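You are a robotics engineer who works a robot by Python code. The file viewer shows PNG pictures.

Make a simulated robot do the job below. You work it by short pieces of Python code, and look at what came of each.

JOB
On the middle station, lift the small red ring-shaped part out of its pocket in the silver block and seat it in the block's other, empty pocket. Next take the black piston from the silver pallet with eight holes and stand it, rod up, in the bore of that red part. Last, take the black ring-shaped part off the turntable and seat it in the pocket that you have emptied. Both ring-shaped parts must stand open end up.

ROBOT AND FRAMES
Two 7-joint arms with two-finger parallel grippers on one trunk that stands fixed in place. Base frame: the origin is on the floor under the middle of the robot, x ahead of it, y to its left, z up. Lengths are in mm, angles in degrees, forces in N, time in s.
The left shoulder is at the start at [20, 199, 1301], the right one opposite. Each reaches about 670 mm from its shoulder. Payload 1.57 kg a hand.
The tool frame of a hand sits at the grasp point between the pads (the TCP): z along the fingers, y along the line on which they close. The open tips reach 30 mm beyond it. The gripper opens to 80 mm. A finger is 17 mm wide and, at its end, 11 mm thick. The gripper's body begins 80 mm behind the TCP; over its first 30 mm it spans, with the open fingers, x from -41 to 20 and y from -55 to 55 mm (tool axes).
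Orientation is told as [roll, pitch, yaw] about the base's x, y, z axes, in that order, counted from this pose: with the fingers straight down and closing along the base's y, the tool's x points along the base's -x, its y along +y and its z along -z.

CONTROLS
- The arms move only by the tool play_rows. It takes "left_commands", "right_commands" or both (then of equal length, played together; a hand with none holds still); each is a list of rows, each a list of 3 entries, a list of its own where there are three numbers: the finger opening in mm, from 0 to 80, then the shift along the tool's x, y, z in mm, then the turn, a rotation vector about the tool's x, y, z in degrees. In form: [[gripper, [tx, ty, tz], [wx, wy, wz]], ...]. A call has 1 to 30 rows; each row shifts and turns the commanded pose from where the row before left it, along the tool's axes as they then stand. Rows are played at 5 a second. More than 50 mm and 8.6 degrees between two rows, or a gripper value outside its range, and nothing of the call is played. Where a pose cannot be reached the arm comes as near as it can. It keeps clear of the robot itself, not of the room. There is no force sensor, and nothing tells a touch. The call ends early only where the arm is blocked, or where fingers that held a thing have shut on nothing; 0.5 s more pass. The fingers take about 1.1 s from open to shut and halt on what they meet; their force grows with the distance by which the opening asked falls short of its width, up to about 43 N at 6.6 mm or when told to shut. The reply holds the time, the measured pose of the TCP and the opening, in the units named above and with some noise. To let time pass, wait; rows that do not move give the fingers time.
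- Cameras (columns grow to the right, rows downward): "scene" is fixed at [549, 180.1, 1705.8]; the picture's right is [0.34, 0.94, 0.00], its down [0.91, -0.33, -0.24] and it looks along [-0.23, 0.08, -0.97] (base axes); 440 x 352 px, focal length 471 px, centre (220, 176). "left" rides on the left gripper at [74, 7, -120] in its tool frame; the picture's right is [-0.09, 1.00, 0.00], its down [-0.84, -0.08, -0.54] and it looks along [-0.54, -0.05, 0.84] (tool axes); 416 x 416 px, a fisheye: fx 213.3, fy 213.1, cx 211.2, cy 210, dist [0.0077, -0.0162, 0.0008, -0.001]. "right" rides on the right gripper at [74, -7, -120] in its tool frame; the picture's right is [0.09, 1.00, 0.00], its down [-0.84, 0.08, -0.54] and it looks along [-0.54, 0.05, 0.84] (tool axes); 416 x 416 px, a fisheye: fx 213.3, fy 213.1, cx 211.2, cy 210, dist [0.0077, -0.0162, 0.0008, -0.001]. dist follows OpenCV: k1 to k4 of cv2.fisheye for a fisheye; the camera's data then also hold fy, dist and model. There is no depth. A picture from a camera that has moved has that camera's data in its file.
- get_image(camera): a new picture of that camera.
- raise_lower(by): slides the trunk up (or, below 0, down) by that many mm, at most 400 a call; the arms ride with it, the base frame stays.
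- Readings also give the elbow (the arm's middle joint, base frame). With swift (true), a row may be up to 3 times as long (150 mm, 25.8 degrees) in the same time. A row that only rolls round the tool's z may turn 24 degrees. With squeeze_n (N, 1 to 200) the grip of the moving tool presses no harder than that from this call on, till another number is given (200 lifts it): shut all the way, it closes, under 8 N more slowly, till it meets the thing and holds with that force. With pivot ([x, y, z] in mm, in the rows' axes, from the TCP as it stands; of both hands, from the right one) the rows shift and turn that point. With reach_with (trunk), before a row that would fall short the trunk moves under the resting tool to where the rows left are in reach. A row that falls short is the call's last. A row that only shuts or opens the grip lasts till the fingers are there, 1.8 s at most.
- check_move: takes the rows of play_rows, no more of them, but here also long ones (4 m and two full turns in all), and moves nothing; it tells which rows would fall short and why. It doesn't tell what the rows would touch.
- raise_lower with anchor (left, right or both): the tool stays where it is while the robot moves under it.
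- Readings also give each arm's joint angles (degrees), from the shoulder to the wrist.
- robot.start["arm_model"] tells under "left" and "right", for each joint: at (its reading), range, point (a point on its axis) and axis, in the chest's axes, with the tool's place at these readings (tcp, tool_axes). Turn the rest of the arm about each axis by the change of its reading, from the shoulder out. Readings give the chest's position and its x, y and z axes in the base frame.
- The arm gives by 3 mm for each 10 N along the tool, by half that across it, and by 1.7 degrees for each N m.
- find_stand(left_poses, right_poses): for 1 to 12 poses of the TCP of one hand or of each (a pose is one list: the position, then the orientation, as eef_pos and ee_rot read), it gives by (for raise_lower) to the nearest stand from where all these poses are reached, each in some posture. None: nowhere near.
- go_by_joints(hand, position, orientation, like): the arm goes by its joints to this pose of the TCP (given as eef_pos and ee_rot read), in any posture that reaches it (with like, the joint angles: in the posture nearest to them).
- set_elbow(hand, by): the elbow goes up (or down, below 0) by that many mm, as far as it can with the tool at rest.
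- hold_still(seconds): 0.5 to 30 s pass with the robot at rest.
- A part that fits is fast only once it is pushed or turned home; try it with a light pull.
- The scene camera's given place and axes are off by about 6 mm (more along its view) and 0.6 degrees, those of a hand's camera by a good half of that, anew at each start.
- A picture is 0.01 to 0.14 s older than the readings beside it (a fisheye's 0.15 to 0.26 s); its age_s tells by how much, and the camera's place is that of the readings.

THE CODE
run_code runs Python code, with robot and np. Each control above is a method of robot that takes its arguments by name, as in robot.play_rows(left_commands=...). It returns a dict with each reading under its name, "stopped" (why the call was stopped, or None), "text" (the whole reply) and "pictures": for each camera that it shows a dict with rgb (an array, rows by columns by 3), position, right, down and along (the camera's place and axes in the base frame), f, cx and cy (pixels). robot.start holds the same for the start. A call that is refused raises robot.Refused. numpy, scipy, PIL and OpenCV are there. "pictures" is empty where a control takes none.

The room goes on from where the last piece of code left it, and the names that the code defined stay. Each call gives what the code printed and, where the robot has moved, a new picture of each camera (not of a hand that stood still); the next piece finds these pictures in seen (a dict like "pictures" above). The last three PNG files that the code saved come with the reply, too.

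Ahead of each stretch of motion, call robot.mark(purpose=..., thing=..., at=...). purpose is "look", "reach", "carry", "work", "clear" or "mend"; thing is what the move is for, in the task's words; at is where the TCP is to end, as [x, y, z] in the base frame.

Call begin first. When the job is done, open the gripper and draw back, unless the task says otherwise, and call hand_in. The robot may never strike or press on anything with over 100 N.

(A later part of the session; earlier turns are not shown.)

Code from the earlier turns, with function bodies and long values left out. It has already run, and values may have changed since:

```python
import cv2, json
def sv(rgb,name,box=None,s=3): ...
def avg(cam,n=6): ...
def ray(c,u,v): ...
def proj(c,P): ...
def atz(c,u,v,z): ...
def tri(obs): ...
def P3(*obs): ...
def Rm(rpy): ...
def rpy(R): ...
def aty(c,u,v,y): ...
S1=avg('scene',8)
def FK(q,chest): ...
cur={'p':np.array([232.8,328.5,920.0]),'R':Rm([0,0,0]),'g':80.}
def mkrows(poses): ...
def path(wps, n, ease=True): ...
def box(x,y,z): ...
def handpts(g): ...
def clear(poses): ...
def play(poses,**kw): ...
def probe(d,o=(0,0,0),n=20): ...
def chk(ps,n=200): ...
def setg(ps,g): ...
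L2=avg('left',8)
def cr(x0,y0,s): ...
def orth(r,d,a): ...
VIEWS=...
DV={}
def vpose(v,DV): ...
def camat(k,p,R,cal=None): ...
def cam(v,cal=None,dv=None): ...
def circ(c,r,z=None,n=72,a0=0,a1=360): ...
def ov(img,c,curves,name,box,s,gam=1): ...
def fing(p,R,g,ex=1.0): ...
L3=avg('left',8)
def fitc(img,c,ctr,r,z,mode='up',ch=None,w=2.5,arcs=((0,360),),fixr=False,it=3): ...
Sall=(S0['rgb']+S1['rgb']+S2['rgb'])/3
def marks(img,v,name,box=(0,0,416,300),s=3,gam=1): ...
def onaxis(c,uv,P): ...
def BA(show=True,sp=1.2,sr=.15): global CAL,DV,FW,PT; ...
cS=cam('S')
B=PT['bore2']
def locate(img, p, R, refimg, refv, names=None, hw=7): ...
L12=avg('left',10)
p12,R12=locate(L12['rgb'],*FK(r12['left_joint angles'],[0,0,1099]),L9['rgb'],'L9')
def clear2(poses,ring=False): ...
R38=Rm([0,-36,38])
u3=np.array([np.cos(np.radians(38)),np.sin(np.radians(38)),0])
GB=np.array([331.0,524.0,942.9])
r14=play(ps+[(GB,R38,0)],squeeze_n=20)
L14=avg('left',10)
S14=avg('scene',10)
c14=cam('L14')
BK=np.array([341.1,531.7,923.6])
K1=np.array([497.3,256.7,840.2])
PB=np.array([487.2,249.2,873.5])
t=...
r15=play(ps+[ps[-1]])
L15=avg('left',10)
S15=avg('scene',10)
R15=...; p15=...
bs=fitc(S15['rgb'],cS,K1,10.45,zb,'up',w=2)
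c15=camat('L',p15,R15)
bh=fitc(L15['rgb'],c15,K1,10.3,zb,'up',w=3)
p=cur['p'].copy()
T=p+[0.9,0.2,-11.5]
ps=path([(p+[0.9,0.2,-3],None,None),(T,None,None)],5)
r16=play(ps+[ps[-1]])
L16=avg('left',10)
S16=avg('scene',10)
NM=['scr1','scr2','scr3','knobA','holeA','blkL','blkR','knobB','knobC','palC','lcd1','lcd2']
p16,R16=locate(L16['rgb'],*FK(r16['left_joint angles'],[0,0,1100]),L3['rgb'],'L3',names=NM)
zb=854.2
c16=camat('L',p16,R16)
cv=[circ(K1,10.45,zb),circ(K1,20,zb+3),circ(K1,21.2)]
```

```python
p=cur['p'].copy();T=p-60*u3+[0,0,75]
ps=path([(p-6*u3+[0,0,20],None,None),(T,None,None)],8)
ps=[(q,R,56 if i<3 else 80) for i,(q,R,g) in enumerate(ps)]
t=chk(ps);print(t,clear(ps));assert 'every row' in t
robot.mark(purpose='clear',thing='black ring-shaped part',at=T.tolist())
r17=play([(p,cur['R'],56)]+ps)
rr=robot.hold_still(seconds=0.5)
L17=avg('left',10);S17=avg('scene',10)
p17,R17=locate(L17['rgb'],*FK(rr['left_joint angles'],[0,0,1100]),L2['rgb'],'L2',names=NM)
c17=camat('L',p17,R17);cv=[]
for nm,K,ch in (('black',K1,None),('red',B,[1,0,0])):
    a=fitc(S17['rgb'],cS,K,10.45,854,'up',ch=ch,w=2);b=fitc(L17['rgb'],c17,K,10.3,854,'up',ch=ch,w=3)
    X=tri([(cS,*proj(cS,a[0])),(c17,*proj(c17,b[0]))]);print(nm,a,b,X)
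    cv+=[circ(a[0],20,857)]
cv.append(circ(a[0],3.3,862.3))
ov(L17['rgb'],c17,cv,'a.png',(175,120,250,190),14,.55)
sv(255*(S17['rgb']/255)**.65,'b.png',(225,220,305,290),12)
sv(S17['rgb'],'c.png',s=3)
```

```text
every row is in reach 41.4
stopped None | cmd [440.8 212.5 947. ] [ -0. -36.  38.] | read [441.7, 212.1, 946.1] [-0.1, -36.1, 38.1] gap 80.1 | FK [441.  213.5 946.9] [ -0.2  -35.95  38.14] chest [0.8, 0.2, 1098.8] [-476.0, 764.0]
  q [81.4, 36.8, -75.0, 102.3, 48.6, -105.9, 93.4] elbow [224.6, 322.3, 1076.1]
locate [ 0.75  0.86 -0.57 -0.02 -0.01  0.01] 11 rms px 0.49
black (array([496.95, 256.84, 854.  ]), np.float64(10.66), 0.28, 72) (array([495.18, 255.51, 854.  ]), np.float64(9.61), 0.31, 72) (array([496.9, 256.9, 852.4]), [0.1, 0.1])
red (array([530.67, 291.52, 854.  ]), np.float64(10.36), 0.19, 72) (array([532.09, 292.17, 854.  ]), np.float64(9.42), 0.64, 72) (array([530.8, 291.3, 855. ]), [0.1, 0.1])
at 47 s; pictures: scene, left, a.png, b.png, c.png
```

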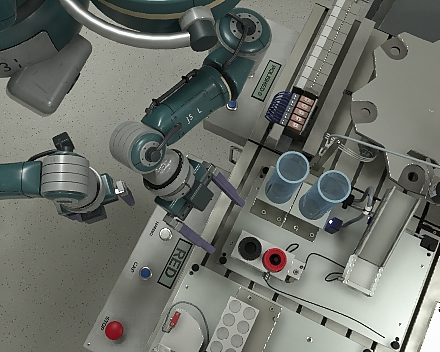

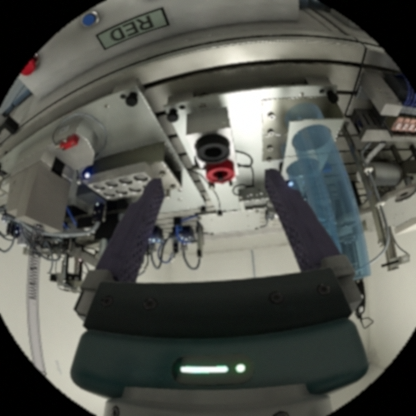

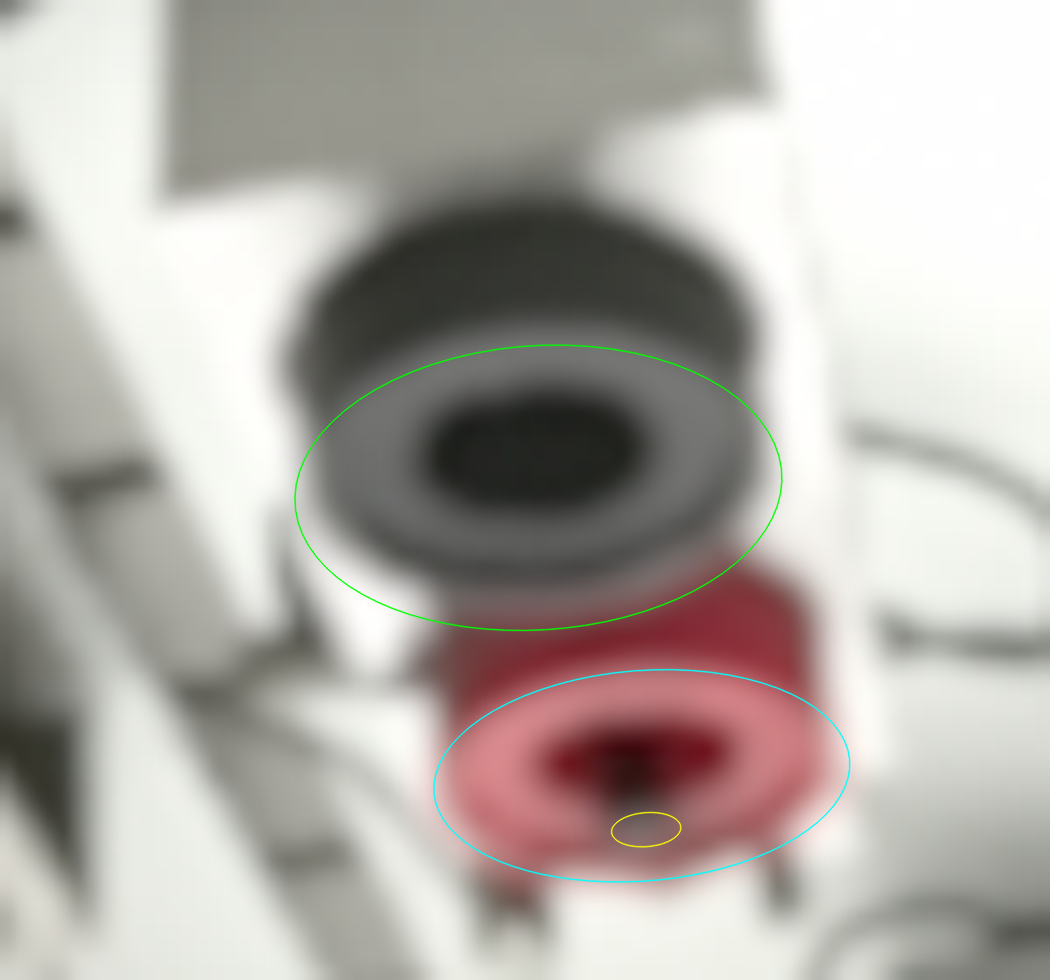

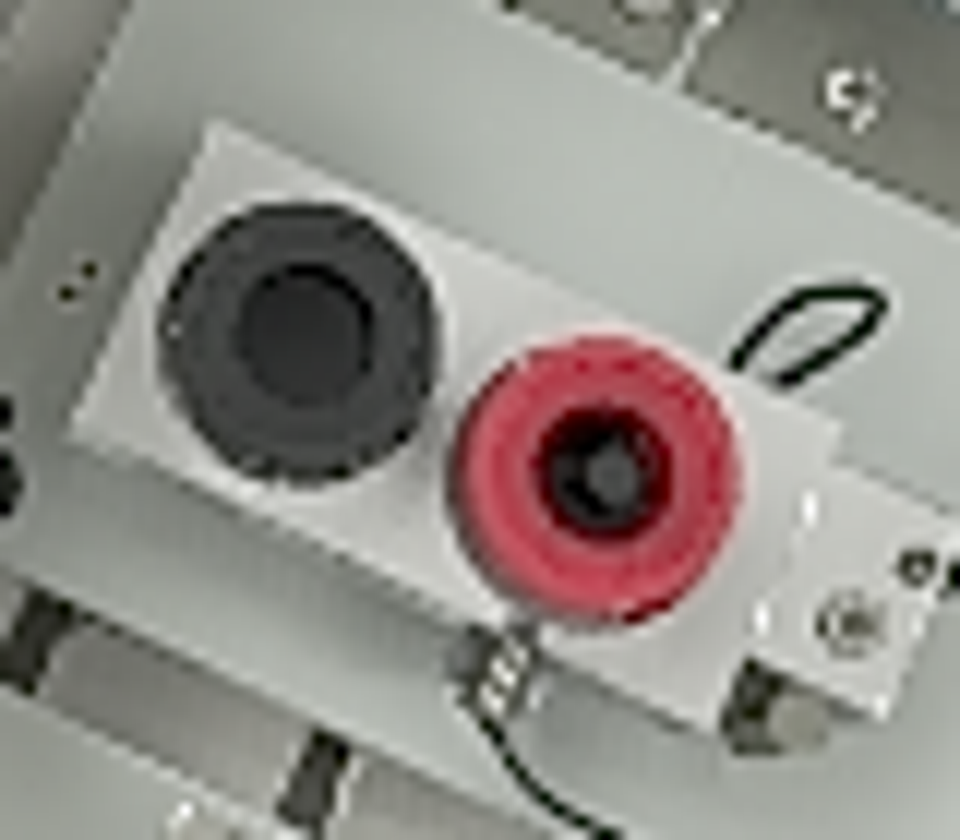

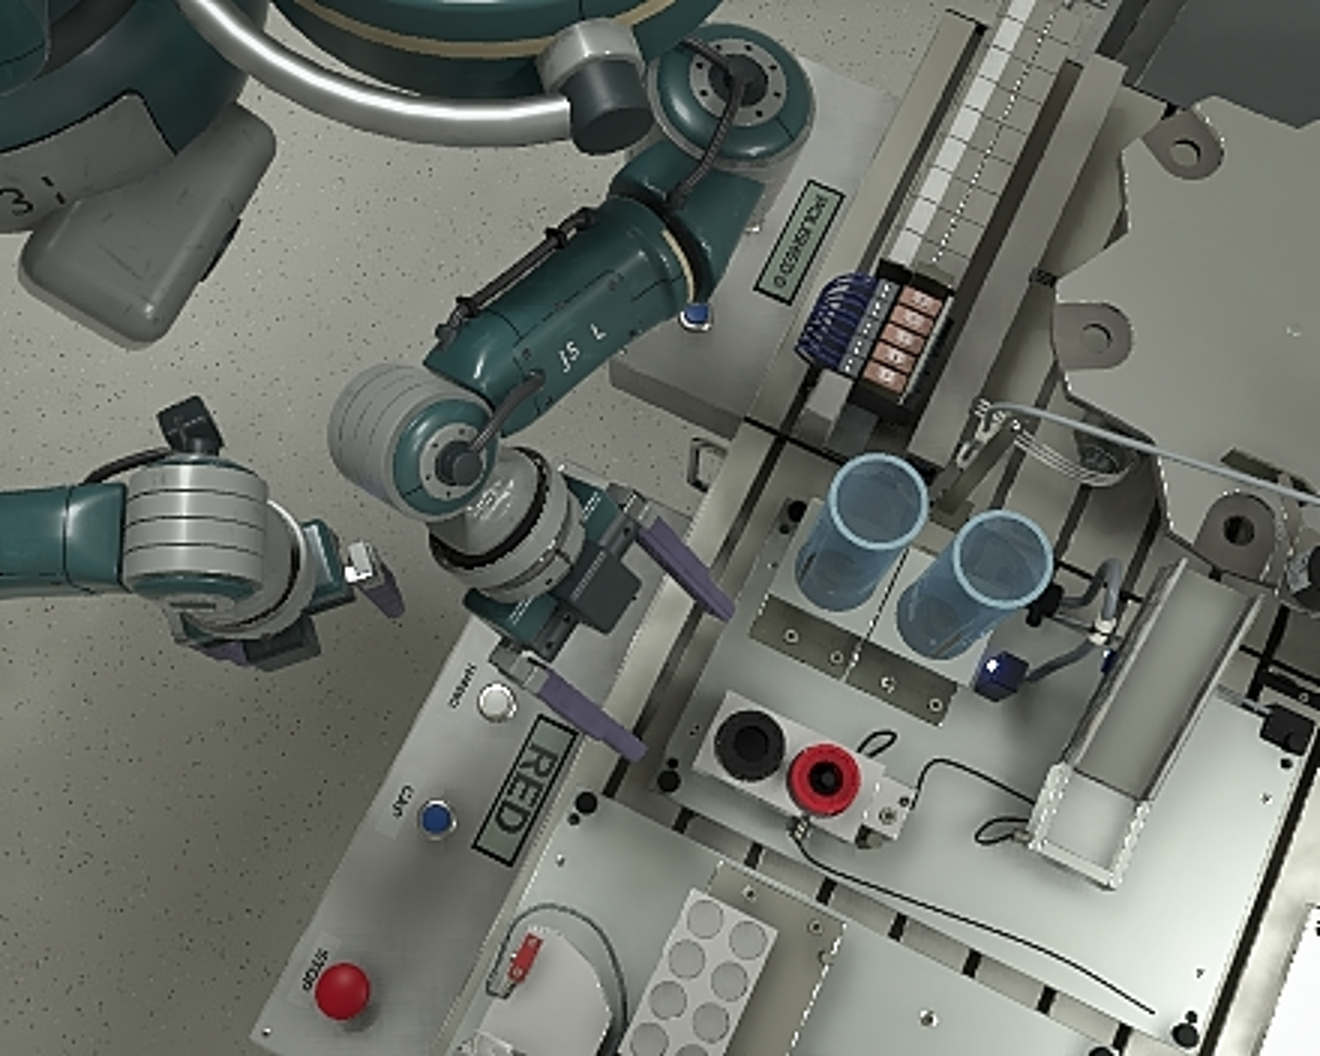

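```python
def rim(L,c,K,S):
    a=fitc(S,cS,K,10.45,854,'up',ch=[1,0,0],w=2)[0]
    b=fitc(L['rgb'],c,a,10.2,854,'up',ch=[1,0,0],w=3,arcs=((-80,-10),(90,160),(160,280)),fixr=True)
    return tri([(cS,*proj(cS,a)),(c,*proj(c,b[0]))]),b[2]
print('first seat L2',rim(L2,cam('L2'),K1,Sall));print('first seat L3',rim(L3,cam('L3'),K1,Sall))
print('now L12',rim(L12,camat('L',p12,R12),B,S17['rgb']));print('now L17',rim(L17,c17,B,S17['rgb']))
print('black height on turntable: top 926.1 - nest floor 904.8 =',926.1-904.8)
d=np.abs(S17['rgb']-S1['rgb']).mean(2);sv(np.dstack([np.clip(d*4,0,255)]*3),'a.png',s=2.5)
```

```text
first seat L2 ((array([497.1, 256.5, 854.9]), [0.0, 0.0]), 0.15)
first seat L3 ((array([497.1, 256.5, 854.3]), [0.1, 0.1]), 0.12)
now L12 ((array([530.7, 291.4, 854.2]), [0.1, 0.1]), 0.13)
now L17 ((array([530.7, 291.3, 855.6]), [0.1, 0.1]), 0.7)
black height on turntable: top 926.1 - nest floor 904.8 = 21.300000000000068
at 47 s; pictures: a.png
```

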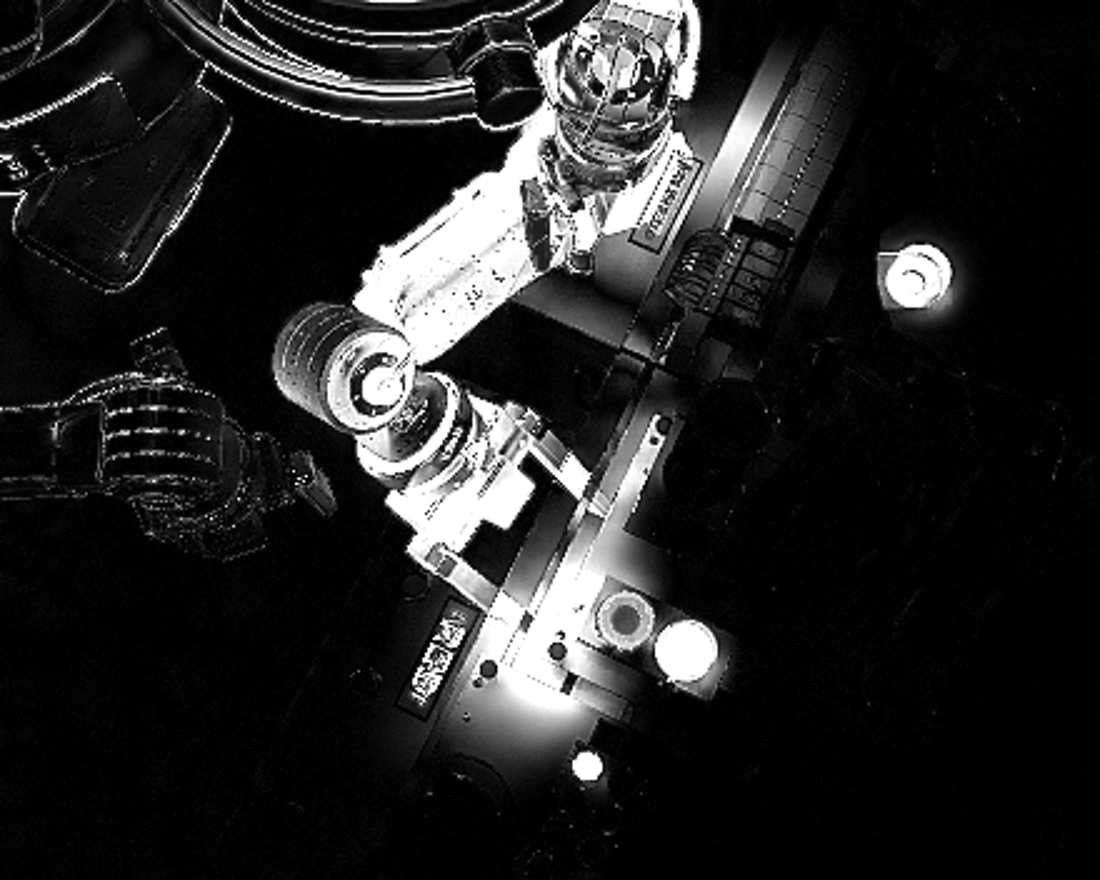

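Request:
hand_in()

```text
Handed in.
```

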